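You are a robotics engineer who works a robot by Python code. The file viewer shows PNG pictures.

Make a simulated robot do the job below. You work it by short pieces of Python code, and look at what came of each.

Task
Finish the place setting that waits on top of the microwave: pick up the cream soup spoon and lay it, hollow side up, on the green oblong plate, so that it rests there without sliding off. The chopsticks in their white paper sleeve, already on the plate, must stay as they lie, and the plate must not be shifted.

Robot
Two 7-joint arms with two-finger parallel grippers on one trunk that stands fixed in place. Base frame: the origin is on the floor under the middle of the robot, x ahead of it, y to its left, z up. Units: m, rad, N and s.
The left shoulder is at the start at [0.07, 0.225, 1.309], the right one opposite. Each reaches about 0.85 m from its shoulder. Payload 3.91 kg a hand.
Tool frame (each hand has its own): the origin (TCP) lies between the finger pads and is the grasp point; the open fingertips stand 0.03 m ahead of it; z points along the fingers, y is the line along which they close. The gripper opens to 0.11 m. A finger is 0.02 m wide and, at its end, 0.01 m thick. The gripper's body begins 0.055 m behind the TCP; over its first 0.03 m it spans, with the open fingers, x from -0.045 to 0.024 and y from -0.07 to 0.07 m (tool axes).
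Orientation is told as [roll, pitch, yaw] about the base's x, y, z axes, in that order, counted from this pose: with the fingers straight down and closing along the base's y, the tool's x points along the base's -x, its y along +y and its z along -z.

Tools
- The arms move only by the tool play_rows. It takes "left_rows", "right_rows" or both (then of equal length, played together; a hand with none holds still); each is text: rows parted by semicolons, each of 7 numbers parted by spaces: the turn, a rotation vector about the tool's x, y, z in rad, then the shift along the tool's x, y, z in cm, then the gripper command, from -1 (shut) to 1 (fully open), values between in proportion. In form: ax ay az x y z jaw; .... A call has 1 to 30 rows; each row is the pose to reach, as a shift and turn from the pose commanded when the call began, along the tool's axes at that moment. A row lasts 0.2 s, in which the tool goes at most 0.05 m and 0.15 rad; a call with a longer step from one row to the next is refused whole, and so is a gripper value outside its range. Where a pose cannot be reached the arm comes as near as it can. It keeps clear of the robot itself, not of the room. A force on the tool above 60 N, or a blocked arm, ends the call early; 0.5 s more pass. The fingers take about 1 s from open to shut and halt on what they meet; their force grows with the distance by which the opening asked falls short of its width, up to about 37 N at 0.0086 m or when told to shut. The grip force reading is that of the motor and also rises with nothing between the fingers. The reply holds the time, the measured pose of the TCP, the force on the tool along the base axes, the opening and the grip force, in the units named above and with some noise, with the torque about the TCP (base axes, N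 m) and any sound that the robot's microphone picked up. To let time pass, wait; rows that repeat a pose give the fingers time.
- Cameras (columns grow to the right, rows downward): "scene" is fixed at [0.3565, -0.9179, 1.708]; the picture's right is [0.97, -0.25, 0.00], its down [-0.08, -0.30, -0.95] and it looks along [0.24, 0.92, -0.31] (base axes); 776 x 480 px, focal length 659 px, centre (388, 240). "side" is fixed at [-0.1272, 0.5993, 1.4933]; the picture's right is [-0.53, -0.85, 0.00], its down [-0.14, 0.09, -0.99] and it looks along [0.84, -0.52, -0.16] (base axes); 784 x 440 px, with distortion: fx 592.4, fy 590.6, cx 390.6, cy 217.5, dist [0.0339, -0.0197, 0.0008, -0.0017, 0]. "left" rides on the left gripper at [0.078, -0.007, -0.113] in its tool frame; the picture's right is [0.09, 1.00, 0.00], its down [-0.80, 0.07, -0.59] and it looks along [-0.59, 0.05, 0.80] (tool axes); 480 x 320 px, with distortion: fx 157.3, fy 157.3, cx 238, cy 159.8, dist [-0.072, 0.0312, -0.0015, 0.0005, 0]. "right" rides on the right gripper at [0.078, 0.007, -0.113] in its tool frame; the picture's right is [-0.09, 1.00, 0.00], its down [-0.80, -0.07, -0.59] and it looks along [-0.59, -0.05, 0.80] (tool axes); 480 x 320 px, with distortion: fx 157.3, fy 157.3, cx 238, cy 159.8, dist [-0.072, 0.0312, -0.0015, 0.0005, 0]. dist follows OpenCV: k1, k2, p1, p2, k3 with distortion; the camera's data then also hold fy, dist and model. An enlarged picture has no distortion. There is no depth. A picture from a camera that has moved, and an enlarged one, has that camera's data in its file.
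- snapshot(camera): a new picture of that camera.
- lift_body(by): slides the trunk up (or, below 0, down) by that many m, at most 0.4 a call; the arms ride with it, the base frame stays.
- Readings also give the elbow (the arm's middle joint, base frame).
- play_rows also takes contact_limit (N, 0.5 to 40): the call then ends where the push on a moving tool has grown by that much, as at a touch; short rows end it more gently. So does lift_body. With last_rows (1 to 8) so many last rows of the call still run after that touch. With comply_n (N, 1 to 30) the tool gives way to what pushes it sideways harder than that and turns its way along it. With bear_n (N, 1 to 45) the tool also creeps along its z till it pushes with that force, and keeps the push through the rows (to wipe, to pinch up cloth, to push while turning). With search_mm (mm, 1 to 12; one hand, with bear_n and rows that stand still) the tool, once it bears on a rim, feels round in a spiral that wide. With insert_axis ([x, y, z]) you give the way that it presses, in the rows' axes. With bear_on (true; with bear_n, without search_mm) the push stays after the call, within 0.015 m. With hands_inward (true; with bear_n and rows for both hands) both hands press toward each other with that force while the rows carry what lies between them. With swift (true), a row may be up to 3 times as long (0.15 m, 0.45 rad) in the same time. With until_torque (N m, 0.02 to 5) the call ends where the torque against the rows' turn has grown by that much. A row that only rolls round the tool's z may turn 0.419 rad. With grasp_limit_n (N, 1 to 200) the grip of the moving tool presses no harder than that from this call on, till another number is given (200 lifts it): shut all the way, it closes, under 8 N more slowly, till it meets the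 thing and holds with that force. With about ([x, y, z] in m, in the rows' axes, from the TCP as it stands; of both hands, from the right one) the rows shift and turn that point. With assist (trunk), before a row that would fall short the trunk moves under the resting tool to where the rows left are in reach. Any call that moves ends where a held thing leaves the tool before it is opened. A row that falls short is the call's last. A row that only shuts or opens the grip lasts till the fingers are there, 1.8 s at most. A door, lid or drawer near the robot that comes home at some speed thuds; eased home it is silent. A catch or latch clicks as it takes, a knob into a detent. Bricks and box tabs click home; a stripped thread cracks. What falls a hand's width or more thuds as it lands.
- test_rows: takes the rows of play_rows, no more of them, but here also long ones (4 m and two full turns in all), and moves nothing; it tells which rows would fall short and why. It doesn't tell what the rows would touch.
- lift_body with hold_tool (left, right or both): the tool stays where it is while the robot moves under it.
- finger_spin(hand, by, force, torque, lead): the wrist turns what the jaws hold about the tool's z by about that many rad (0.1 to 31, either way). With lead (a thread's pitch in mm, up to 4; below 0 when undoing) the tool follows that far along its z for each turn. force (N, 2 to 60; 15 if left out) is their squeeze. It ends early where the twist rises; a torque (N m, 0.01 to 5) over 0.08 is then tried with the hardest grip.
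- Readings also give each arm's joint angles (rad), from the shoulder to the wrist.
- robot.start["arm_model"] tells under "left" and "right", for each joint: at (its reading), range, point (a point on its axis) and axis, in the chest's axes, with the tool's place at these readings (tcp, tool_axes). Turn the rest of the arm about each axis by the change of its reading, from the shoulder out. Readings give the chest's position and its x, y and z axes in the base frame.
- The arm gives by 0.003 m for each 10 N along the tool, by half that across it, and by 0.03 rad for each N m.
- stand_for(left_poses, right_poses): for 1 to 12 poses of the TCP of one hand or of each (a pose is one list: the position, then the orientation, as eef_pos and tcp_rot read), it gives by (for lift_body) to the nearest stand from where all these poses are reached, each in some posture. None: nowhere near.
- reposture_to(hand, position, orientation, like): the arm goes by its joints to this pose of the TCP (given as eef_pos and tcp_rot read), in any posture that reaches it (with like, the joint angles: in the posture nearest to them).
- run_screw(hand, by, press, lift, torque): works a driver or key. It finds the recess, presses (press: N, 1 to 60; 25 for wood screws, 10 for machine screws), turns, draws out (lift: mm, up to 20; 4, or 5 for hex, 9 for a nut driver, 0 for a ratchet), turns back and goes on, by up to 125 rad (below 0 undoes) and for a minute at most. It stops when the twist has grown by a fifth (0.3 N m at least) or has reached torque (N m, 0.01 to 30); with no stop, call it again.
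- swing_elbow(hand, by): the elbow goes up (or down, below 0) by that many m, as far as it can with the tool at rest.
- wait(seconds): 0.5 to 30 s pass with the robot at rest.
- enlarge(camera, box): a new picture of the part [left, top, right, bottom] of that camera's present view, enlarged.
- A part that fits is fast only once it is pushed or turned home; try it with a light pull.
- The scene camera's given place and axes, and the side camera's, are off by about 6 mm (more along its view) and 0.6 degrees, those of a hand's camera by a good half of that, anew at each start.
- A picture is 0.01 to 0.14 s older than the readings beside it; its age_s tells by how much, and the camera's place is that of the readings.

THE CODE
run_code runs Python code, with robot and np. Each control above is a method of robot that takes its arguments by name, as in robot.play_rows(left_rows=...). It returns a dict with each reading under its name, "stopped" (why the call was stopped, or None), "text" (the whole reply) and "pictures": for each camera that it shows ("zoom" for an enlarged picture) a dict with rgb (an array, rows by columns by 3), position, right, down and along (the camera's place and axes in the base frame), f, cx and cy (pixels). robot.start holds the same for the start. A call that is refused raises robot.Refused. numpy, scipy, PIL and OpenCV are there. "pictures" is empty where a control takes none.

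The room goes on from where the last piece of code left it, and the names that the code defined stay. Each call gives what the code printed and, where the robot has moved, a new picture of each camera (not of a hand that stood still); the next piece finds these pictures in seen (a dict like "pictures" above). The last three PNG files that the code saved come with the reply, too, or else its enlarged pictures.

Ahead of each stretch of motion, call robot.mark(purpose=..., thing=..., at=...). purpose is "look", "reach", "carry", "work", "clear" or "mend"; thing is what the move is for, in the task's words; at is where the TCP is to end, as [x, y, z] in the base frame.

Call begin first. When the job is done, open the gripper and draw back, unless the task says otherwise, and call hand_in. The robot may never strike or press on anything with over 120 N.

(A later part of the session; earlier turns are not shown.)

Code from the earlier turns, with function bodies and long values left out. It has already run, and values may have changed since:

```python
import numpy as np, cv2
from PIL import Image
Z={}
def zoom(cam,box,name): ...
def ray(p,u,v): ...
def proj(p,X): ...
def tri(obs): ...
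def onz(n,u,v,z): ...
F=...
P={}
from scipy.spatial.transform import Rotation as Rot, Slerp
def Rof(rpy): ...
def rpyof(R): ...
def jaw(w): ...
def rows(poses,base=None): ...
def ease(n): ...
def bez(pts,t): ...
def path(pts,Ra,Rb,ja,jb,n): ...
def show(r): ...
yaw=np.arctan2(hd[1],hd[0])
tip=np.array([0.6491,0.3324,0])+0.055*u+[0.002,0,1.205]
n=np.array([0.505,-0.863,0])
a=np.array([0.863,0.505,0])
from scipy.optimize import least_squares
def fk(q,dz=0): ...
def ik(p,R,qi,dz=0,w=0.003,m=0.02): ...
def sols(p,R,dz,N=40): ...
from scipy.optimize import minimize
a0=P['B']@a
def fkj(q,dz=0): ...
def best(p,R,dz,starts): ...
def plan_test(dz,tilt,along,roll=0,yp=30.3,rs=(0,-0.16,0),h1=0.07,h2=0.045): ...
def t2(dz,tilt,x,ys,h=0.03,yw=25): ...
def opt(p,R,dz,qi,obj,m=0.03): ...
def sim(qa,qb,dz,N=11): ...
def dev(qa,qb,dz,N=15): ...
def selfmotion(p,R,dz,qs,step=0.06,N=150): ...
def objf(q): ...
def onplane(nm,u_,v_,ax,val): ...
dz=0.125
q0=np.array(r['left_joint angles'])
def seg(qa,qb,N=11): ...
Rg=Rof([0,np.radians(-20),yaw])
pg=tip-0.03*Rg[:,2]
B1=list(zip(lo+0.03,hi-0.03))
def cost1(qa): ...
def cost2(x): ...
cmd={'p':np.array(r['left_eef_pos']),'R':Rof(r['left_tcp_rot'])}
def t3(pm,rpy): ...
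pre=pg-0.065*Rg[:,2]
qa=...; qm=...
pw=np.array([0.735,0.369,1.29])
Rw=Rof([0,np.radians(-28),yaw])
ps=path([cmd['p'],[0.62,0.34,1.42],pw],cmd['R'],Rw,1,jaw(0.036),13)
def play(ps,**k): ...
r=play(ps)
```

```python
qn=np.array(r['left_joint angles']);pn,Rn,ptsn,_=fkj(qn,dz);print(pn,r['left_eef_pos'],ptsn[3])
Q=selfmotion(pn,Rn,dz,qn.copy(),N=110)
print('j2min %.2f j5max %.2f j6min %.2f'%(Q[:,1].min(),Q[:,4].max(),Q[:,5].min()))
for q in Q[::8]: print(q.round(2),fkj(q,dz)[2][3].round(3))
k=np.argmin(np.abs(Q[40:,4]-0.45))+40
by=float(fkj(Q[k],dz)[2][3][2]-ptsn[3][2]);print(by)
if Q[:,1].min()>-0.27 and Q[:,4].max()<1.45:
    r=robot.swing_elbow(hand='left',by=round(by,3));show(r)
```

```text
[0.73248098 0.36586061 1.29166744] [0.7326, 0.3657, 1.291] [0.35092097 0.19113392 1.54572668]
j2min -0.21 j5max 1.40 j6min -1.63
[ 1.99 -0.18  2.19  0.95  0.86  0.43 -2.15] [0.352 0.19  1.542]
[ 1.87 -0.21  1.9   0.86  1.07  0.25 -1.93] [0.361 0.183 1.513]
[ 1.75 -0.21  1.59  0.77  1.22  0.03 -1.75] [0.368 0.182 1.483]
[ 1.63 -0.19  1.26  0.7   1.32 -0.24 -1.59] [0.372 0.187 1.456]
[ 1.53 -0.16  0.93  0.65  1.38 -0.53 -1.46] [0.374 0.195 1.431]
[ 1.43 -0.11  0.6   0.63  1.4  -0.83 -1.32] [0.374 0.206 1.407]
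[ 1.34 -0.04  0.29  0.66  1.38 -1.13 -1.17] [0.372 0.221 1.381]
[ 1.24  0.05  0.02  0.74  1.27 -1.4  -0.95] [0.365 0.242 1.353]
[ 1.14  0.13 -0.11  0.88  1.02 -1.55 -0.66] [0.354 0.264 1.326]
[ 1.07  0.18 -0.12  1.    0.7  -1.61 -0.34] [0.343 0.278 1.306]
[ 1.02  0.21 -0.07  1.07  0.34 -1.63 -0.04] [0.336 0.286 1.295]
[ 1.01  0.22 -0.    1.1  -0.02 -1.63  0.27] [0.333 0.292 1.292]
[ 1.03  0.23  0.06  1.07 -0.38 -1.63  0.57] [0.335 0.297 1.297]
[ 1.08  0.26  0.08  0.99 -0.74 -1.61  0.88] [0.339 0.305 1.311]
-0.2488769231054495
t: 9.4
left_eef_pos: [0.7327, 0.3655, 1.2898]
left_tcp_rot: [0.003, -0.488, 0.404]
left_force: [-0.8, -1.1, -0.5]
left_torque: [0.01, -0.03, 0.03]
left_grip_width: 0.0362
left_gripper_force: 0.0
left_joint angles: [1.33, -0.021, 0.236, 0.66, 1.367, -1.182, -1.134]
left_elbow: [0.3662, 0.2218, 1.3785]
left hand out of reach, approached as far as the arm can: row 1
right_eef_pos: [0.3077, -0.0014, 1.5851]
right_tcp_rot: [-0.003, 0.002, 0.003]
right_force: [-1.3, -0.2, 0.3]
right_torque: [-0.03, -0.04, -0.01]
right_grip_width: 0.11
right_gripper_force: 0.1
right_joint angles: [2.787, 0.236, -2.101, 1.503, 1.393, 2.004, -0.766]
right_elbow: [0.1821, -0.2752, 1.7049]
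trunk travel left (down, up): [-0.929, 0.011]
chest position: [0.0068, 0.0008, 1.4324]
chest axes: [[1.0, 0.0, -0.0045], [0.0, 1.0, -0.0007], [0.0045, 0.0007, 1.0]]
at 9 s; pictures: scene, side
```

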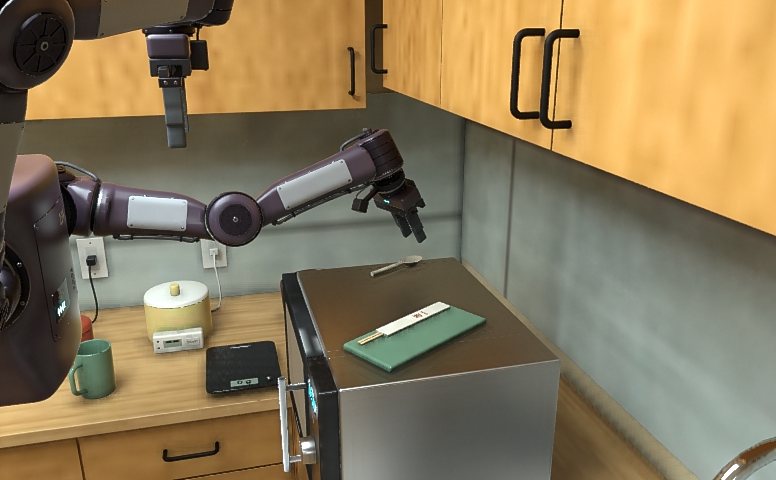

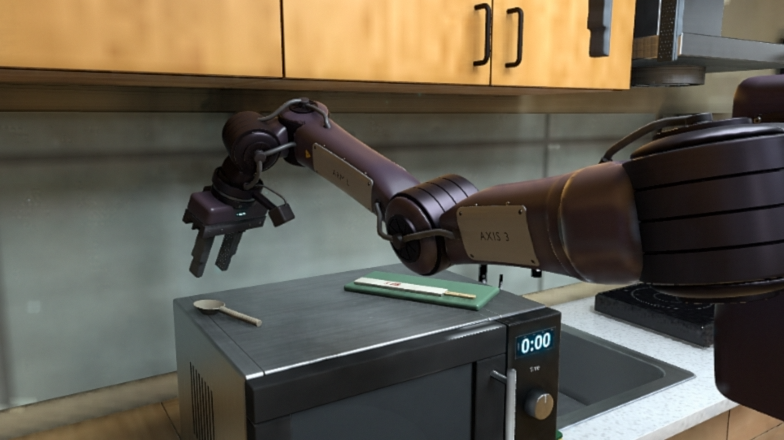

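```python
def whole(tilt=20,along=0.125):
    Rg=Rof([0,np.radians(-tilt),yaw]);pg=tip-0.03*Rg[:,2]
    Rp=Rof([0,np.radians(-tilt),np.radians(30.3)]);pp=0.313*n+(a0+along)*a+[0,0,1.215]-0.03*Rp[:,2]
    ps=path([cmd['p'],pg+[0,0,0.05],pg+[0,0,0.015]],cmd['R'],Rg,0,0,7)+[(pg,Rg,0)]
    ps+=path([pg,pg+[0,0,0.06],pp+[0,0,0.045],pp+[0,0,0.015]],Rg,Rp,0,0,14)+[(pp,Rp,0),(pp+[-0.01,0,0.03],Rp,0),(pp+[-0.02,0,0.06],Rp,0)]
    return robot.test_rows(left_rows=rows(ps))['text']
for tl in (17,20,23):
    for al in (0.11,0.125): print(tl,al,whole(tl,al)[:250])
zoom('side',[165,225,285,340],'si2')
zoom('scene',[355,195,455,290],'sc2')
zoom('left',[170,0,320,170],'l2')
```

```text
17 0.11 left hand would fall short: row 25 (row 25: joint 6 at its end (1 is at the shoulder); short by 0.016 m and 0.0 rad; another posture of the arm reaches the last pose; with assist the robot looks for a place from which the rows are in reach)
17 0.125 every row is in reach
20 0.11 left hand would fall short: row 25 (row 25: joint 6 at its end (1 is at the shoulder); short by 0.01 m and 0.0 rad; another posture of the arm reaches the last pose; with assist the robot looks for a place from which the rows are in reach)
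20 0.125 every row is in reach
23 0.11 every row is in reach
23 0.125 every row is in reach
si2 (443, 784, 3) {'position': array([-0.1272,  0.5993,  1.4933]), 'right': array([-0.5295, -0.8483,  0.    ]), 'down': array([-0.1398,  0.0873, -0.9863]), 'along': array([ 0.8367, -0.5223, -0.1648]), 'f': 2283.2, 'cx': 1026.5, 'cy': -28.6, 'age_s': 0.105}
sc2 (480, 776, 3) {'position': array([ 0.3565, -0.9179,  1.708 ]), 'right': array([ 0.9675, -0.253 ,  0.    ]), 'down': array([-0.0796, -0.3044, -0.9492]), 'along': array([ 0.2401,  0.9183, -0.3147]), 'f': 3331.7, 'cx': 302.1, 'cy': 227.4, 'age_s': 0.044}
l2 (320, 480, 3) {'position': array([0.6236, 0.3104, 1.3527]), 'right': array([-0.4652,  0.8844, -0.0381]), 'down': array([0.3666, 0.2317, 0.901 ]), 'along': array([ 0.8057,  0.4053, -0.432 ]), 'f': 285.3, 'cx': 227.0, 'cy': 300.9, 'age_s': 0.04}
at 9 s; pictures: scene, side, si2.png, sc2.png, l2.png
```

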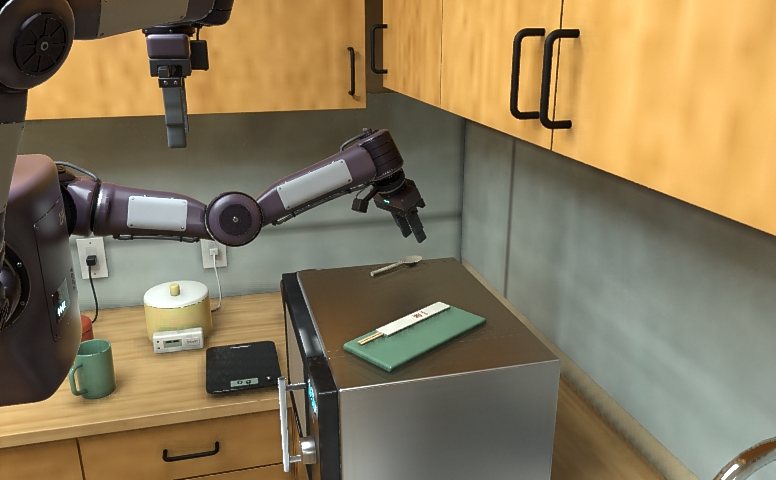

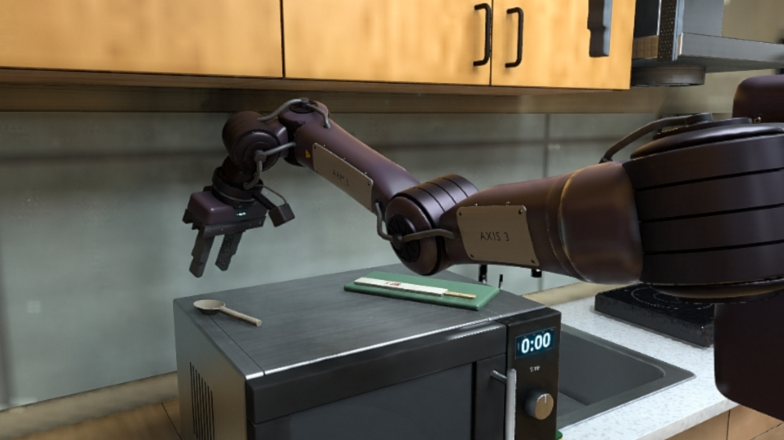

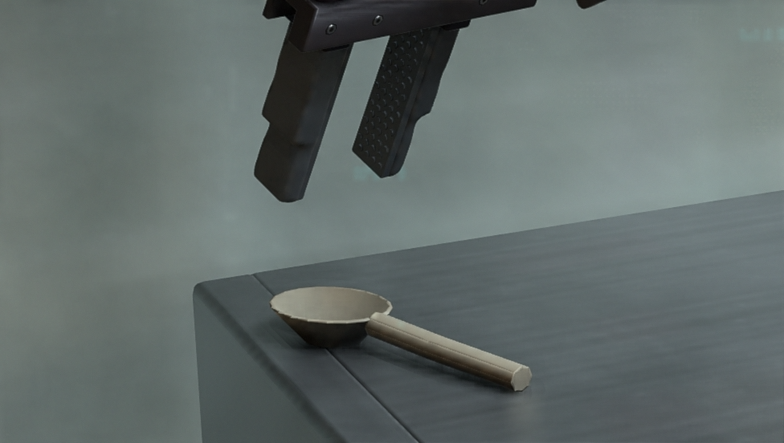

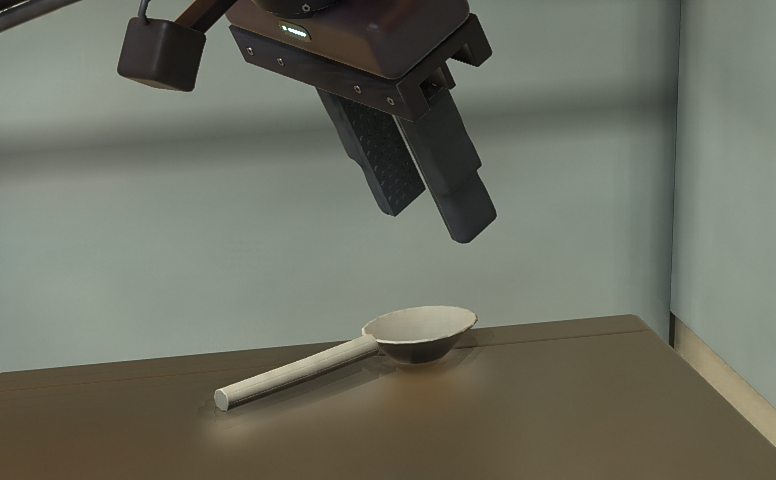

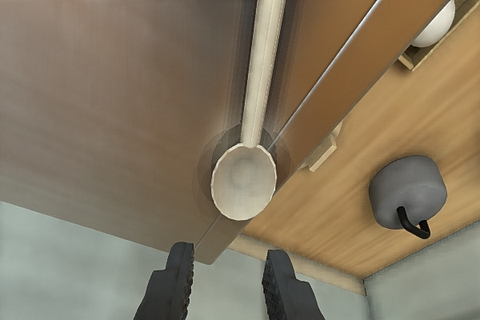

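```python
def corners(r):
    p=np.array(r['left_eef_pos']);R=Rof(r['left_tcp_rot']);w=r['left_grip_width']/2
    return {(sx,sy,k):p+R@[sx*0.01,sy*(w+0.01*k),0.03] for sx in (-1,1) for sy in (-1,1) for k in (0,1)}
def overlay(name,pts,gain=1.0,out=None):
    im=np.clip(255*(Z[name]['rgb']/255.)**(1/gain),0,255).astype(np.uint8).copy()
    for k,X in pts.items():
        uv=proj(Z[name],X);print(name,k,uv.round(1))
        cv2.circle(im,tuple(int(round(c)) for c in uv),2,(255,0,0),-1)
    Image.fromarray(im).save((out or name)+'_o.png')
C=corners(r)
import io,contextlib
def qz(cam,box,name):
    Z[name]=robot.enlarge(camera=cam,box=box)['pictures']['zoom'];return Z[name]
qz('side',[170,235,260,290],'si2f');qz('scene',[380,205,450,250],'sc2f');qz('left',[190,110,290,175],'l2f')
for nm in ('si2f','sc2f','l2f'): overlay(nm,C,1.8)
```

```text
si2f (-1, -1, 0) [401.  265.4]
si2f (-1, -1, 1) [443.2 254.9]
si2f (-1, 1, 0) [241.9 305.1]
si2f (-1, 1, 1) [196.1 316.6]
si2f (1, -1, 0) [464.9 327.2]
si2f (1, -1, 1) [506.9 316. ]
si2f (1, 1, 0) [306.4 369.4]
si2f (1, 1, 1) [260.7 381.5]
sc2f (-1, -1, 0) [442. 359.]
sc2f (-1, -1, 1) [474.7 371.6]
sc2f (-1, 1, 0) [326.5 314.8]
sc2f (-1, 1, 1) [295.4 302.8]
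sc2f (1, -1, 0) [373.7 420.8]
sc2f (1, -1, 1) [406.2 433.7]
sc2f (1, 1, 0) [258.9 375.1]
sc2f (1, 1, 1) [228.  362.8]
l2f (-1, -1, 0) [147.3 175.6]
l2f (-1, -1, 1) [102.3 172.2]
l2f (-1, 1, 0) [307.8 187.7]
l2f (-1, 1, 1) [351.5 191. ]
l2f (1, -1, 0) [149.5  93.3]
l2f (1, -1, 1) [101.   89.4]
l2f (1, 1, 0) [322.1 107.3]
l2f (1, 1, 1) [369.  111.1]
at 9 s; pictures: si2f_o.png, sc2f_o.png, l2f_o.png
```

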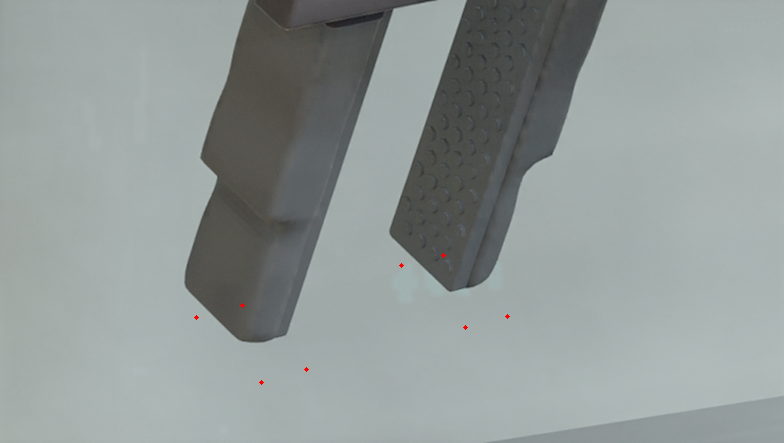

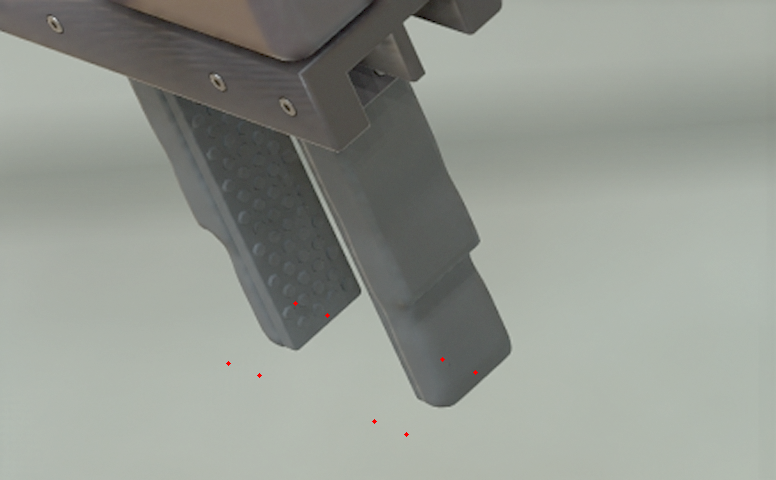

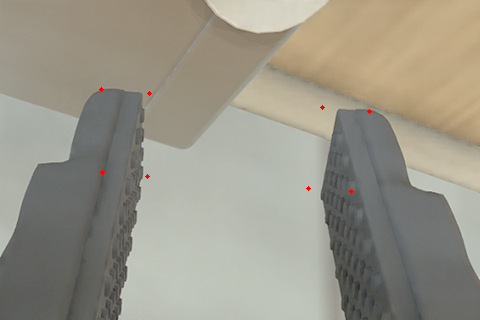

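```python
HP={'l_spoon':robot.start,'l_plate':robot.start}
poseof={}
poseof['l_spoon']=poseof['l_plate']=Rof(robot.start['left_tcp_rot'])
poseof['l1_spoon']=poseof['l1_plate']=Rof([-0.001,0.001,0.003])
poseof['l2']=poseof['l2f']=Rof(r['left_tcp_rot'])
def adj(nm,x):
    p=dict(Z[nm])
    if nm.startswith('sc'): w,t=x[0:3],x[3:6]
    elif nm.startswith('si'): w,t=x[6:9],x[9:12]
    else: w,t=poseof[nm]@x[12:15],poseof[nm]@x[15:18]
    M=Rot.from_rotvec(w).as_matrix()
    p['position']=p['position']+t
    for k in ('right','down','along'): p[k]=M@p[k]
    return p
p2=np.array(r['left_eef_pos']);R2=Rof(r['left_tcp_rot']);hw=0.0181+0.002
cn=lambda sx,sy:p2+R2@[sx*0.0097,sy*hw,0.03]
p0=np.array(robot.start['left_eef_pos']);p0r=np.array(robot.start['right_eef_pos'])
KN=[('si2f',389,234,cn(-1,-1),.0006),('si2f',451,292,cn(1,-1),.0006),('si2f',287,335,cn(1,1),.0006),
    ('sc2f',361,292,cn(-1,1),.0006),('sc2f',297,351,cn(1,1),.0006),('sc2f',417,398,cn(1,-1),.0008),
    ('l2f',143,93,cn(1,-1),.0004),('l2f',337,110,cn(1,1),.0004),
    ('sc_hand',390,400,p0+[0,-0.063,-0.03],.0015),('sc_rhand',377,406,p0r+[0,-0.063,-0.03],.002),
    ('si_hand',291,424,p0+[0,0.061,-0.03],.0015),('si_hand',456,403,p0+[0,-0.061,-0.03],.0015)]
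F['hend']=[('sc_spoon',171,303),('si_spoon',603,319),('l_spoon',190,184),('l1_spoon',179,76)]
F['bowl']=[('sc_spoon',476,187),('si_spoon',239,178),('l1_spoon',242,234),('l2',244,184)]
F['junc']=[('sc_spoon',398,204),('si_spoon',325,196),('l1_spoon',227,202),('l2',251,147)]
F['A']=F['A'][:3]+[('l1_plate',207,38)];F['B']=F['B'][:3]+[('l1_plate',95,111)]
F['s_nl']=F['s_nl'][:3]+[('l1_plate',273,137)];F['s_nr']=F['s_nr'][:3]+[('l1_plate',243,154)]
keys=list(F)
def resid(x):
    out=[]
    cams={nm:adj(nm,x) for nm in {o[0] for k in keys for o in F[k]}|{k[0] for k in KN}}
    def e(nm,u_,v_,X,s):
        p=cams[nm];d=(X-p['position'])@p['along'];return (proj(p,X)-[u_,v_])*d/p['f']/s
    for nm,u_,v_,X,s in KN: out+=list(e(nm,u_,v_,X,s))
    for i,k in enumerate(keys):
        for nm,u_,v_ in F[k]:
            s=0.0008 if k not in 'ABC' else 0.002
            if nm[0]=='l': s*=1.6
            out+=list(e(nm,u_,v_,x[18+3*i:21+3*i],s))
    out+=list(x[:18]/np.repeat([0.008,0.006,0.008,0.006,0.004,0.003],3))
    return np.array(out)
s=least_squares(resid,np.r_[np.zeros(18),np.concatenate([P[k] for k in keys])],x_scale=0.001)
XC=s.x[:18];print(XC.reshape(6,3).round(4),np.sqrt(np.mean(s.fun**2)),np.abs(s.fun).max())
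cov=np.linalg.inv(s.jac.T@s.jac);sd=np.sqrt(np.diag(cov))
PB={k:s.x[18+3*i:21+3*i] for i,k in enumerate(keys)}
for i,k in enumerate(keys): print(k,PB[k].round(4),(sd[18+3*i:21+3*i]*1000).round(1))
d=PB['bowl']-PB['hend'];print(np.degrees(np.arctan2(d[1],d[0])),np.linalg.norm(d))
d=PB['junc']-PB['hend'];print(np.degrees(np.arctan2(d[1],d[0])),np.linalg.norm(d))
# handle diameter, bowl size and the table's height from the side picture
ps_=adj('si_spoon',XC);dep=(PB['hend']-ps_['position'])@ps_['along'];print('handle dia',(344-295)*dep/ps_['f'])
dep=(PB['bowl']-ps_['position'])@ps_['along'];print('bowl dia',(357-122)*dep/ps_['f'])
```

```text
[[-0.0027  0.0047  0.0052]
 [ 0.0026  0.0071 -0.0013]
 [-0.0037  0.0056 -0.0076]
 [-0.0072  0.0073  0.0001]
 [-0.001   0.0049 -0.0033]
 [-0.0038 -0.0009  0.006 ]] 0.704344845559997 2.190202291447875
hend [0.6412 0.332  1.2046] [0.8 0.7 0.7]
bowl [0.7376 0.3742 1.2129] [0.8 0.7 0.7]
junc [0.7128 0.3638 1.2144] [0.8 0.7 0.7]
A [0.524  0.0293 1.209 ] [1.7 2.2 1.7]
B [ 0.5779 -0.0637  1.2111] [1.8 2.3 1.8]
C [0.7811 0.0572 1.21  ] [2.2 2.2 1.9]
s_nl [0.5835 0.0536 1.2174] [1.  1.3 1.1]
s_nr [0.598  0.0294 1.2181] [1.1 1.4 1.1]
s_fl [0.7207 0.1359 1.2172] [1.1 1.1 1. ]
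s_fr [0.7346 0.1118 1.2173] [1.1 1.2 1. ]
23.63001990343637 0.10557358442114971
23.971263860216993 0.0788953602368609
handle dia 0.009421444516872643
bowl dia 0.048226978146971314
at 9 s; pictures: none, as the robot has not moved
```

```python
yaw=np.radians(23.8);u=np.array([np.cos(yaw),np.sin(yaw),0]);TILT=18
Rg=Rof([0,np.radians(-TILT),yaw])
tip=np.array([*PB['hend'][:2],0])+0.060*u+[0,0,1.2046]
pg=tip-0.03*Rg[:,2];print(pg)
cmd['p']=np.array(r['left_eef_pos']);cmd['R']=Rof(r['left_tcp_rot'])
ps=path([cmd['p'],pg+[0.003,0.001,0.05],pg+[0,0,0.014]],cmd['R'],Rg,jaw(0.036),jaw(0.028),7)
print(robot.test_rows(left_rows=rows(ps))['text'])
robot.mark(purpose='reach',thing='cream soup spoon',at=[round(float(v),3) for v in pg])
r=play(ps)
qz('side',[185,270,285,335],'si3');qz('scene',[360,235,440,287],'sc3');qz('left',[180,60,300,180],'l3')
poseof['l3']=Rof(r['left_tcp_rot'])
C=corners(r)
for nm in ('si3','sc3','l3'):
    Z[nm+'a']=adj(nm,XC)
    with contextlib.redirect_stdout(io.StringIO()): overlay(nm+'a',{**C,**{k:PB[k] for k in ('hend','junc','bowl')}},1.4)
```

```text
[0.68763566 0.35244862 1.2331317 ]
left hand would fall short: row 5, 6, 7 (row 5: the arm would meet the robot's body; short by 0.012 m and 0.035 rad; another posture of the arm reaches the last pose; with assist the robot looks for a place from which the rows are in reach)
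stopped: None
t: 11.5
left_eef_pos: [0.698, 0.3574, 1.2721]
left_tcp_rot: [0.003, -0.386, 0.409]
left_force: [-0.5, -0.7, 0.2]
left_torque: [0.0, -0.01, -0.05]
left_grip_width: 0.0287
left_gripper_force: 0.1
left_joint angles: [1.183, 0.19, -0.314, 0.794, 1.501, -1.775, -1.038]
left_elbow: [0.3491, 0.2767, 1.337]
left hand out of reach, approached as far as the arm can: row 5 (row 5: the arm would meet the robot's body; short by 0.012 m and 0.035 rad)
left joints allow a turn about the tool's z of: [4.363, 0.0]
trunk travel left (down, up): [-0.929, 0.011]
chest position: [0.0066, 0.0006, 1.4325]
chest axes: [[1.0, 0.0, -0.0044], [0.0, 1.0, -0.0007], [0.0044, 0.0007, 1.0]]
at 12 s; pictures: scene, left, side, si3a_o.png, sc3a_o.png, l3a_o.png
```

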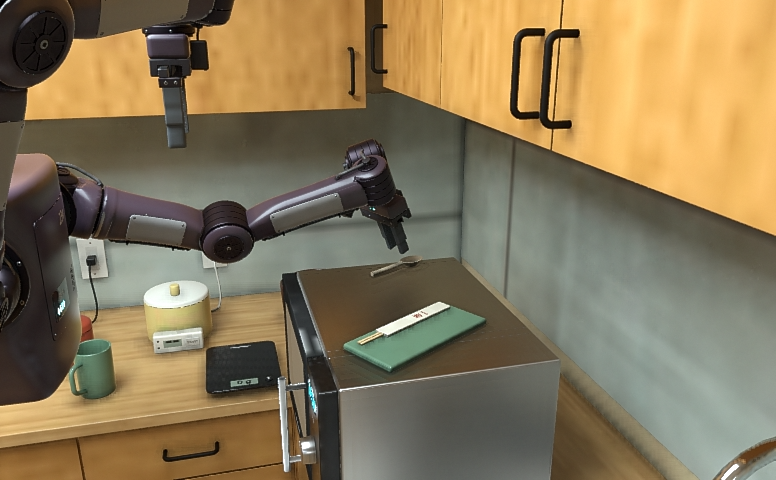

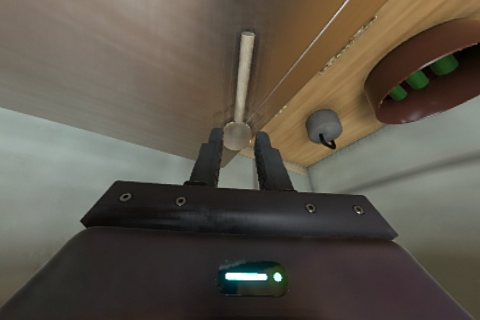

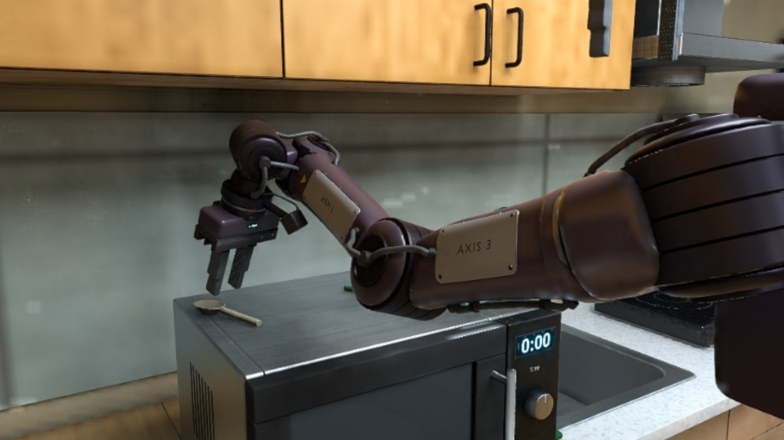

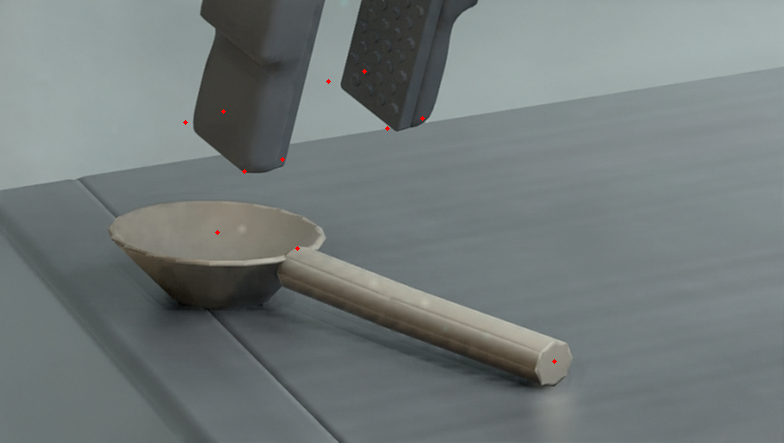

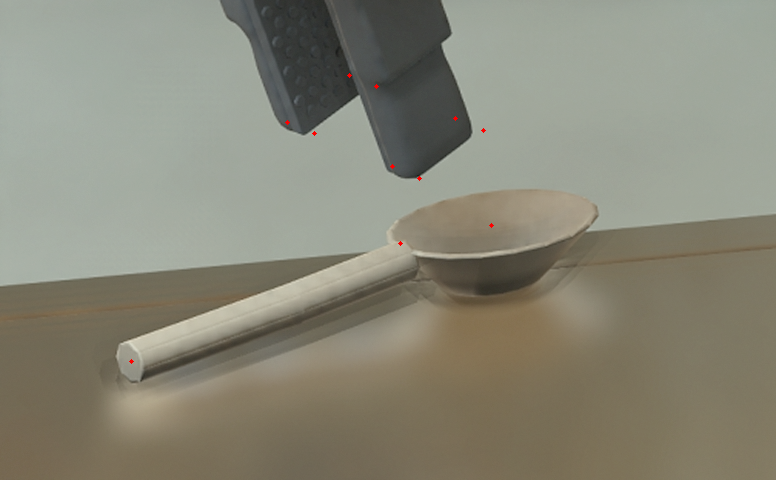

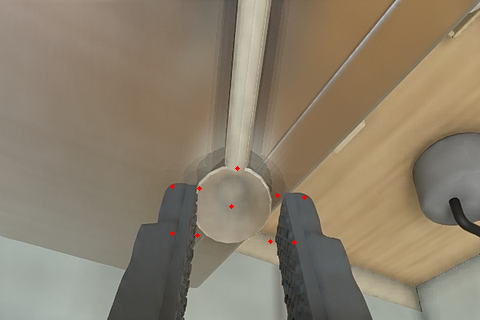

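```python
cmd['p']=np.array(r['left_eef_pos']);cmd['R']=Rof(r['left_tcp_rot'])
qn=np.array(r['left_joint angles']);pn,Rn,ptsn,_=fkj(qn,dz);print(pn,r['left_eef_pos'],rpyof(Rn))
def sm(q,sgn,N=40,step=0.06):
    p,R,_,_=fkj(q,dz);q=q.copy();v0=None;out=[]
    for k in range(N):
        v=np.linalg.svd(fkj(q,dz)[3])[2][-1]
        if v0 is None: v*=sgn*np.sign(v[4])
        elif v@v0<0: v=-v
        v0=v;q=q+step*v
        for _ in range(3):
            a_,b_,_,J=fkj(q,dz);q+=np.linalg.pinv(J)@np.r_[p-a_,0.2*Rot.from_matrix(R@b_.T).as_rotvec()]
        out.append(q.copy())
    return out
for sg in (-1,1):
    print(sg)
    for q in sm(qn,sg)[::4]: print('  ',q.round(2),fkj(q,dz)[2][3].round(3))
print(ptsn[3])
ps=path([cmd['p'],pg+[0,0,0.014]],cmd['R'],Rg,jaw(0.028),jaw(0.028),4)
print(robot.test_rows(left_rows=rows(ps))['text'])
```

```text
[0.69607387 0.35800089 1.27244449] [0.698, 0.3574, 1.2721] [ 0.00161075 -0.38939621  0.40939187]
-1
   [ 1.17  0.2  -0.32  0.82  1.47 -1.79 -1.  ] [0.354 0.279 1.333]
   [ 1.12  0.22 -0.32  0.91  1.32 -1.8  -0.85] [0.348 0.286 1.32 ]
   [ 1.07  0.23 -0.29  0.99  1.16 -1.8  -0.7 ] [0.342 0.29  1.308]
   [ 1.03  0.24 -0.25  1.05  0.99 -1.79 -0.55] [0.336 0.293 1.297]
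   [ 0.99  0.24 -0.2   1.11  0.82 -1.79 -0.4 ] [0.331 0.294 1.288]
   [ 0.96  0.24 -0.15  1.15  0.64 -1.78 -0.26] [0.327 0.293 1.281]
   [ 0.94  0.23 -0.1   1.19  0.46 -1.78 -0.12] [0.323 0.292 1.275]
   [ 0.93  0.22 -0.04  1.21  0.28 -1.77  0.03] [0.321 0.291 1.271]
   [ 0.92  0.21  0.01  1.22  0.09 -1.77  0.17] [0.32  0.289 1.269]
   [ 0.92  0.2   0.06  1.22 -0.09 -1.77  0.31] [0.321 0.286 1.269]
1
   [ 1.2   0.18 -0.3   0.77  1.53 -1.76 -1.08] [0.358 0.274 1.34 ]
   [ 1.24  0.13 -0.2   0.7   1.62 -1.66 -1.21] [0.363 0.26  1.353]
   [ 1.27  0.07 -0.06  0.67  1.65 -1.51 -1.29] [0.367 0.247 1.361]
   [ 1.29  0.02  0.1   0.67  1.65 -1.35 -1.35] [0.369 0.234 1.368]
   [ 1.32 -0.03  0.26  0.68  1.64 -1.19 -1.4 ] [0.37  0.222 1.375]
   [ 1.35 -0.08  0.42  0.7   1.62 -1.03 -1.45] [0.372 0.211 1.383]
   [ 1.39 -0.12  0.59  0.72  1.6  -0.87 -1.49] [0.372 0.201 1.393]
   [ 1.43 -0.16  0.75  0.74  1.57 -0.71 -1.54] [0.373 0.191 1.404]
   [ 1.48 -0.2   0.91  0.77  1.54 -0.56 -1.58] [0.372 0.183 1.417]
   [ 1.54 -0.23  1.07  0.8   1.49 -0.41 -1.63] [0.372 0.176 1.43 ]
[0.35604594 0.27660928 1.3369905 ]
left hand would fall short: row 2, 3, 4 (row 2: the arm would meet the robot's body; short by 0.012 m and 0.035 rad; another posture of the arm reaches the last pose; with assist the robot looks for a place from which the rows are in reach)
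at 12 s; pictures: scene, side
```

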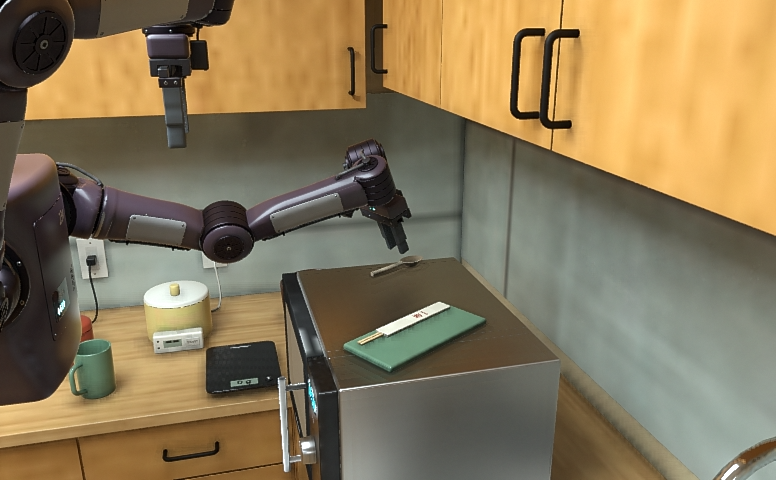

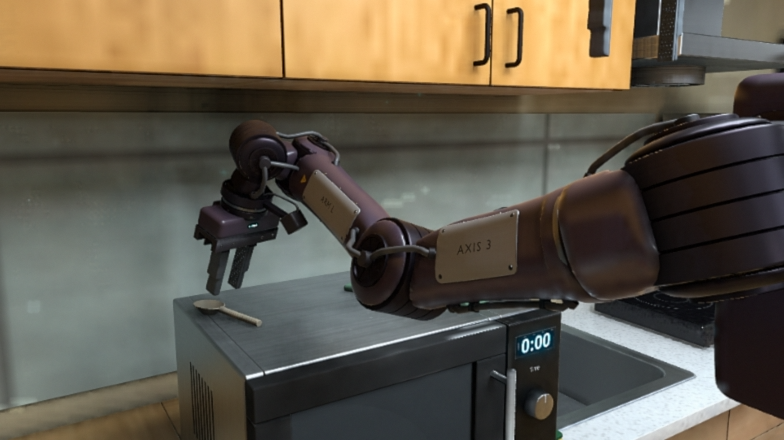

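```python
robot.mark(purpose='mend',thing='cream soup spoon',at=[round(float(v),3) for v in r['left_eef_pos']])
r=robot.swing_elbow(hand='left',by=-0.06);print('\n'.join(l for l in r['text'].split('\n') if not l.startswith('right')))
cmd['p']=np.array(r['left_eef_pos']);cmd['R']=Rof(r['left_tcp_rot'])
def whole(tilt=20,along=0.125):
    Rg=Rof([0,np.radians(-tilt),yaw]);pg=tip-0.03*Rg[:,2]
    Rp=Rof([0,np.radians(-tilt),np.radians(30.3)]);pp=0.313*n+(a0+along)*a+[-0.008,0,1.216]-0.03*Rp[:,2]
    ps=path([cmd['p'],pg+[0,0,0.014]],cmd['R'],Rg,0,0,4)+[(pg,Rg,0)]
    ps+=path([pg,pg+[0,0,0.06],pp+[0,0,0.045],pp+[0,0,0.015]],Rg,Rp,0,0,14)+[(pp,Rp,0),(pp+[-0.005,0,0.025],Rp,0),(pp+[-0.01,0,0.05],Rp,0)]
    return robot.test_rows(left_rows=rows(ps))['text']
for tl in (18,20,22):
    for al in (0.115,0.13): print(tl,al,whole(tl,al)[:250])
```

```text
t: 12.0
left_eef_pos: [0.6979, 0.3576, 1.2719]
left_tcp_rot: [-0.001, -0.385, 0.41]
left_force: [-0.5, 0.3, 0.8]
left_torque: [-0.07, -0.02, 0.0]
left_grip_width: 0.0287
left_gripper_force: 0.1
left_joint angles: [1.183, 0.19, -0.314, 0.796, 1.501, -1.777, -1.038]
left_elbow: [0.3491, 0.2767, 1.337]
left hand out of reach, approached as far as the arm can: row 1
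trunk travel left (down, up): [-0.929, 0.011]
chest position: [0.0067, 0.0008, 1.4325]
chest axes: [[1.0, 0.0, -0.0044], [0.0, 1.0, -0.0008], [0.0044, 0.0008, 1.0]]
18 0.115 left hand would fall short: row 2, 3, 4, 5, 6, 7, 8, 9, 10, 11, 12, 13, 14, 15, 16, 17, 18, 19, 20, 21, 22 (row 2: the arm would meet the robot's body; short by 0.012 m and 0.035 rad; another posture of the arm reaches the last pose; with assist the 
18 0.13 left hand would fall short: row 2, 3, 4, 5, 6, 7, 8, 9, 10, 11, 12, 13, 14, 15, 16, 17, 18, 19, 20, 21, 22 (row 2: the arm would meet the robot's body; short by 0.012 m and 0.035 rad; another posture of the arm reaches the last pose; with assist the 
20 0.115 left hand would fall short: row 2, 3, 4, 5, 6, 7, 8, 9, 10, 11, 12, 13, 14, 15, 16, 17, 18, 19, 20, 21, 22 (row 2: the arm would meet the robot's body; short by 0.012 m and 0.017 rad; another posture of the arm reaches the last pose; with assist the 
20 0.13 left hand would fall short: row 2, 3, 4, 5, 6, 7, 8, 9, 10, 11, 12, 13, 14, 15, 16, 17, 18, 19, 20, 21, 22 (row 2: the arm would meet the robot's body; short by 0.012 m and 0.017 rad; another posture of the arm reaches the last pose; with assist the 
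22 0.115 left hand would fall short: row 2, 3, 4, 5, 6, 7, 8, 9, 10, 11, 12, 13, 14, 15, 16, 17, 18, 19, 20, 21, 22 (row 2: the arm would meet the robot's body; short by 0.013 m and 0.0 rad; another posture of the arm reaches the last pose; with assist the ro
22 0.13 left hand would fall short: row 2, 3, 4, 5, 6, 7, 8, 9, 10, 11, 12, 13, 14, 15, 16, 17, 18, 19, 20, 21, 22 (row 2: the arm would meet the robot's body; short by 0.013 m and 0.0 rad; another posture of the arm reaches the last pose; with assist the ro
at 12 s; pictures: scene, side
```

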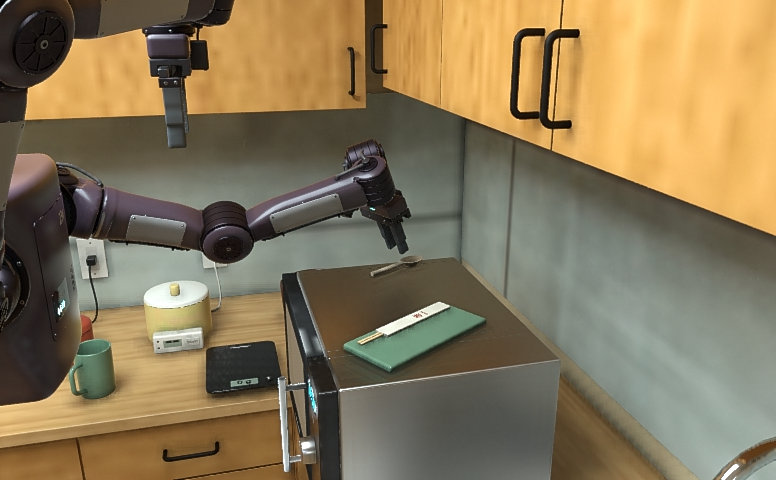

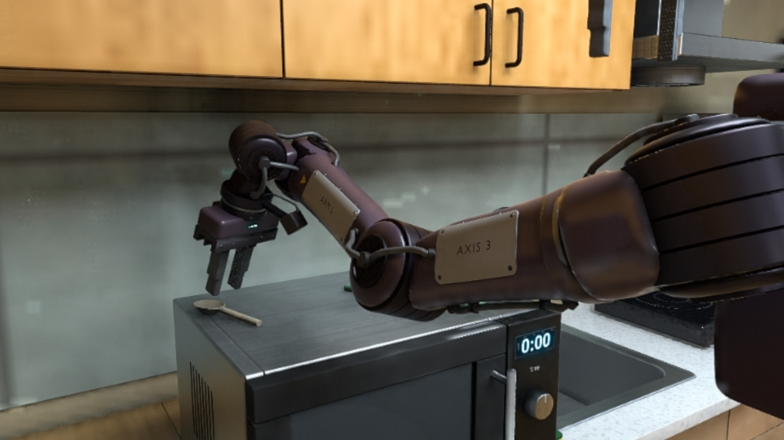

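```python
qz('side',[180,105,400,300],'si_w');qz('scene',[300,125,440,260],'sc_w');qz('scene',[20,130,270,290],'sc_sh')
for nm in ('si_w','sc_w','sc_sh'):
    Image.fromarray(np.clip(255*(Z[nm]['rgb']/255.)**(1/1.7),0,255).astype(np.uint8)).save(nm+'.png')
def camdist(q):
    p,R,pts,_=fkj(q,dz);c=p+R@[0.078,-0.007,-0.113]
    def sd(c,a_,b_):
        s=np.clip((c-a_)@(b_-a_)/((b_-a_)@(b_-a_)),0,1);return np.linalg.norm(c-a_-s*(b_-a_))
    return round(sd(c,pts[3],pts[4]),3),round(sd(c,pts[4],pts[5]),3)
print('now',camdist(qn),'after 1st swing',camdist(np.array([1.33,-0.021,0.236,0.66,1.367,-1.182,-1.134])),'start',camdist(q0))
for q in sm(qn,-1)[::4]: print(q.round(2),camdist(q))
```

```text
now (np.float64(0.073), np.float64(0.092)) after 1st swing (np.float64(0.12), np.float64(0.11)) start (np.float64(0.104), np.float64(0.107))
[ 1.17  0.2  -0.32  0.82  1.47 -1.79 -1.  ] (np.float64(0.071), np.float64(0.09))
[ 1.12  0.22 -0.32  0.91  1.32 -1.8  -0.85] (np.float64(0.067), np.float64(0.082))
[ 1.07  0.23 -0.29  0.99  1.16 -1.8  -0.7 ] (np.float64(0.065), np.float64(0.075))
[ 1.03  0.24 -0.25  1.05  0.99 -1.79 -0.55] (np.float64(0.063), np.float64(0.07))
[ 0.99  0.24 -0.2   1.11  0.82 -1.79 -0.4 ] (np.float64(0.061), np.float64(0.065))
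[ 0.96  0.24 -0.15  1.15  0.64 -1.78 -0.26] (np.float64(0.06), np.float64(0.063))
[ 0.94  0.23 -0.1   1.19  0.46 -1.78 -0.12] (np.float64(0.061), np.float64(0.062))
[ 0.93  0.22 -0.04  1.21  0.28 -1.77  0.03] (np.float64(0.062), np.float64(0.063))
[ 0.92  0.21  0.01  1.22  0.09 -1.77  0.17] (np.float64(0.065), np.float64(0.065))
[ 0.92  0.2   0.06  1.22 -0.09 -1.77  0.31] (np.float64(0.068), np.float64(0.069))
at 12 s; pictures: si_w.png, sc_w.png, sc_sh.png
```

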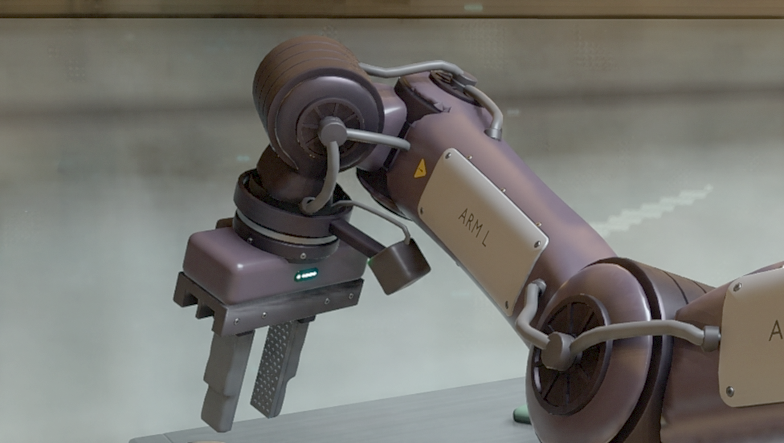

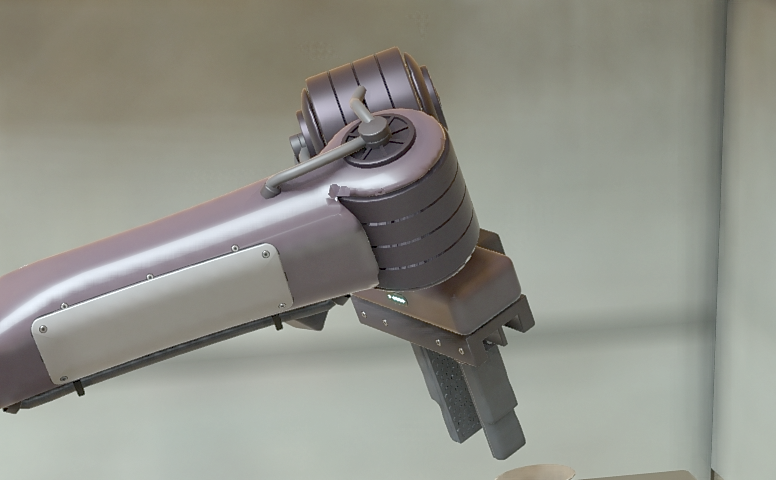

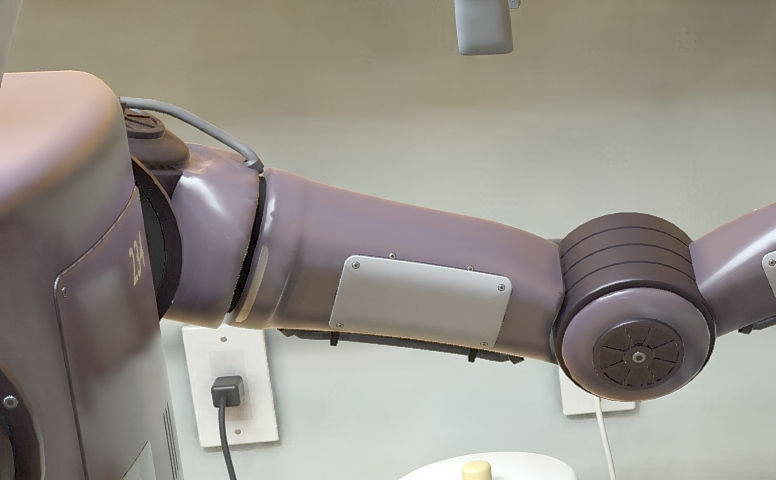

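```python
def camd(q):
    p,R,pts,_=fkj(q,dz);c=p+R@[0.086,-0.008,-0.124]
    a_,b_=pts[3],pts[4];s=np.clip((c-a_)@(b_-a_)/((b_-a_)@(b_-a_)),0,1)
    return np.linalg.norm(c-a_-s*(b_-a_))
print('now',camd(qn))
nb=np.array([0.505,-0.863,0]);a0b=PB['B']@a
print('n',[round(PB[k]@nb,4) for k in ('A','B','C','s_nl','s_nr','s_fl','s_fr')],'a',[round(PB[k]@a,4) for k in ('A','B','C','s_nl','s_fl')])
def poses(tl,al=0.125):
    Rg=Rof([0,np.radians(-tl),yaw]);pg=tip-0.03*Rg[:,2]
    Rp=Rof([0,np.radians(-tl),np.radians(30.5)]);pp=0.311*nb+(a0b+al)*a+[0,0,1.2166]-0.03*Rp[:,2]
    Rm=Rof([0,np.radians(-tl),np.radians(27)])
    return [('g',pg,Rg),('gup',pg+[0,0,0.03],Rg),('q1',0.75*pg+0.25*pp+[0,0,0.035],Rm),('mid',(pg+pp)/2+[0,0,0.035],Rm),('q3',0.25*pg+0.75*pp+[0,0,0.035],Rm),('pup',pp+[0,0,0.025],Rp),('p',pp,Rp)]
J5=(-1.4,-1.0,-0.5,0,0.5,1.0,1.4)
for tl in (20,25,30):
    print('tilt',tl,J5)
    for nm,p,R in poses(tl):
        o=[]
        for j5 in J5:
            q,e=opt(p,R,dz,np.array([1.1,0,-0.3-0.3*j5,1.0,j5,-1.8,0.5-0.8*j5]),lambda q:100*(q[4]-j5)**2,m=0.0)
            o.append('%3d(%5.2f,%5.2f,%5.2f)'%(camd(q)*1000,q[1],q[5],q[6]) if abs(q[4]-j5)<0.05 and e<1e-3 else ' '*22)
        print('%4s'%nm,' '.join(o))
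```

```text
now 0.061390497934606714
n [np.float64(0.2394), np.float64(0.3468), np.float64(0.3451), np.float64(0.2485), np.float64(0.2767), np.float64(0.2467), np.float64(0.2745)] a [np.float64(0.467), np.float64(0.4666), np.float64(0.7029), np.float64(0.5306), np.float64(0.6906)]
tilt 20 (-1.4, -1.0, -0.5, 0, 0.5, 1.0, 1.4)
   g  99( 0.20,-1.77, 1.43)  89( 0.16,-1.77, 1.05)  74( 0.17,-1.76, 0.64)  58( 0.19,-1.75, 0.25)  50( 0.21,-1.76,-0.13)  52( 0.22,-1.77,-0.55)  59( 0.19,-1.77,-0.92)
 gup  87( 0.14,-1.90, 1.38)  82( 0.14,-1.85, 1.03)  69( 0.16,-1.82, 0.63)  54( 0.19,-1.81, 0.25)  45( 0.23,-1.82,-0.13)  44( 0.26,-1.85,-0.53)  47( 0.25,-1.90,-0.88)
  q1                         88(-0.01,-1.96, 1.20)  78( 0.05,-1.90, 0.83)  61( 0.12,-1.88, 0.46)  45( 0.19,-1.90, 0.10)  34( 0.23,-1.96,-0.27)                       
 mid                         95(-0.13,-2.01, 1.31)  86(-0.05,-1.94, 0.97)  68( 0.04,-1.92, 0.62)  49( 0.11,-1.94, 0.26)  35( 0.15,-2.01,-0.08)                       
  q3                                                96(-0.14,-1.96, 1.13)  77(-0.06,-1.94, 0.76)  56(-0.00,-1.96, 0.40)                                              
 pup                        125(-0.32,-1.98, 1.75) 111(-0.24,-1.93, 1.35)  90(-0.18,-1.91, 0.97)  67(-0.15,-1.93, 0.59)  45(-0.16,-1.98, 0.19)                       
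   p 136(-0.32,-1.99, 2.13) 129(-0.29,-1.93, 1.77) 113(-0.22,-1.89, 1.36)  92(-0.17,-1.87, 0.98)  69(-0.15,-1.89, 0.60)  48(-0.17,-1.93, 0.20)  39(-0.24,-1.98,-0.16)
tilt 25 (-1.4, -1.0, -0.5, 0, 0.5, 1.0, 1.4)
   g 106( 0.22,-1.69, 1.46)  95( 0.18,-1.71, 1.08)  79( 0.18,-1.70, 0.66)  64( 0.20,-1.70, 0.27)  55( 0.22,-1.70,-0.12)  58( 0.22,-1.71,-0.53)  65( 0.18,-1.69,-0.91)
 gup  93( 0.15,-1.83, 1.39)  87( 0.15,-1.79, 1.05)  74( 0.17,-1.76, 0.65)  59( 0.20,-1.75, 0.27)  50( 0.24,-1.76,-0.11)  50( 0.26,-1.79,-0.51)  52( 0.26,-1.83,-0.86)
  q1  92(-0.05,-2.01, 1.51)  93( 0.01,-1.90, 1.22)  83( 0.08,-1.85, 0.85)  66( 0.15,-1.83, 0.49)  50( 0.21,-1.85, 0.13)  39( 0.25,-1.90,-0.24)  33( 0.29,-2.01,-0.52)
 mid                        101(-0.10,-1.96, 1.37)  91(-0.01,-1.89, 1.01)  73( 0.08,-1.88, 0.65)  54( 0.14,-1.89, 0.30)  39( 0.19,-1.96,-0.06)                       
  q3                        111(-0.20,-1.99, 1.53) 100(-0.10,-1.92, 1.16)  81(-0.02,-1.90, 0.80)  60( 0.04,-1.92, 0.45)  42( 0.06,-1.99, 0.08)                       
 pup                        128(-0.28,-1.96, 1.78) 114(-0.20,-1.91, 1.39)  93(-0.14,-1.89, 1.01)  71(-0.11,-1.91, 0.64)  48(-0.12,-1.96, 0.25)                       
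   p 137(-0.31,-1.97, 2.15) 133(-0.25,-1.90, 1.81) 117(-0.18,-1.86, 1.41)  96(-0.13,-1.85, 1.03)  73(-0.11,-1.86, 0.65)  51(-0.13,-1.90, 0.25)  40(-0.19,-1.97,-0.09)
tilt 30 (-1.4, -1.0, -0.5, 0, 0.5, 1.0, 1.4)
   g 117( 0.28,-1.56, 1.54) 103( 0.22,-1.62, 1.13)  86( 0.21,-1.63, 0.70)  69( 0.21,-1.63, 0.30)  61( 0.22,-1.63,-0.10)  65( 0.20,-1.62,-0.53)  76( 0.14,-1.56,-0.94)
 gup 102( 0.19,-1.73, 1.44)  95( 0.18,-1.71, 1.08)  80( 0.19,-1.70, 0.67)  65( 0.22,-1.69, 0.29)  56( 0.24,-1.70,-0.09)  57( 0.25,-1.71,-0.50)  60( 0.24,-1.72,-0.85)
  q1 100(-0.01,-1.93, 1.56) 100( 0.06,-1.83, 1.26)  89( 0.12,-1.79, 0.89)  71( 0.19,-1.77, 0.53)  55( 0.24,-1.79, 0.17)  45( 0.27,-1.83,-0.20)  40( 0.30,-1.93,-0.50)
 mid 105(-0.14,-2.01, 1.66) 107(-0.05,-1.90, 1.41)  96( 0.04,-1.84, 1.05)  78( 0.12,-1.83, 0.70)  59( 0.18,-1.84, 0.35)  44( 0.22,-1.90,-0.01)  36( 0.24,-2.01,-0.27)
  q3                        116(-0.15,-1.94, 1.57) 105(-0.05,-1.88, 1.21)  85( 0.03,-1.86, 0.85)  64( 0.08,-1.88, 0.50)  45( 0.10,-1.94, 0.14)                       
 pup                        132(-0.25,-1.93, 1.82) 117(-0.16,-1.88, 1.43)  97(-0.10,-1.87, 1.06)  75(-0.07,-1.88, 0.69)  52(-0.09,-1.93, 0.31)                       
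   p 141(-0.28,-1.95, 2.19) 136(-0.21,-1.88, 1.85) 120(-0.14,-1.84, 1.46) 100(-0.08,-1.82, 1.08)  78(-0.07,-1.84, 0.71)  55(-0.09,-1.88, 0.31)  42(-0.15,-1.95,-0.03)
at 12 s; pictures: none, as the robot has not moved
```

```python
def probe(dp=(0,0,0),dr=(0,0,0),N=4):
    rp=rpyof(cmd['R'])
    ps=[(cmd['p']+np.array(dp)*k/N,Rof(rp+np.radians(dr)*k/N),jaw(0.028)) for k in range(1,N+1)]
    t=robot.test_rows(left_rows=rows(ps))['text']
    return t.replace('left hand would fall short: ','').split('; another')[0].split('; with')[0]
for dp in [(0.03,0,0),(-0.02,0,0),(0,0.03,0),(0,-0.03,0),(0,0,0.03),(0,0,-0.04),(0,0,-0.008),(-0.004,0,0)]:
    print(dp,probe(dp=dp))
for dr in [(8,0,0),(-8,0,0),(0,8,0),(0,-8,0),(0,0,8),(0,0,-8),(0,0,30),(0,0,-30)]:
    print(dr,probe(dr=dr))
```

```text
(0.03, 0, 0) every row is in reach
(-0.02, 0, 0) row 1, 2, 3, 4 (row 1: the arm would meet the robot's body; short by 0.005 m and 0.0 rad
(0, 0.03, 0) every row is in reach
(0, -0.03, 0) row 1, 2, 3, 4 (row 1: the arm would meet the robot's body; short by 0.007 m and 0.0 rad
(0, 0, 0.03) row 1, 2, 3, 4 (row 1: the arm would meet the robot's body; short by 0.007 m and 0.0 rad
(0, 0, -0.04) every row is in reach
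(0, 0, -0.008) every row is in reach
(-0.004, 0, 0) row 4 (row 4: the arm would meet the robot's body; short by 0.003 m and 0.0 rad
(8, 0, 0) row 2, 3, 4 (row 2: the arm would meet the robot's body; short by 0.0 m and 0.052 rad
(-8, 0, 0) every row is in reach
(0, 8, 0) row 2, 3, 4 (row 2: the arm would meet the robot's body; short by 0.0 m and 0.07 rad
(0, -8, 0) every row is in reach
(0, 0, 8) row 2, 3, 4 (row 2: the arm would meet the robot's body; short by 0.0 m and 0.07 rad
(0, 0, -8) every row is in reach
(0, 0, 30) row 1, 2, 3, 4 (row 1: the arm would meet the robot's body; short by 0.0 m and 0.122 rad
(0, 0, -30) every row is in reach
at 12 s; pictures: scene, side
```

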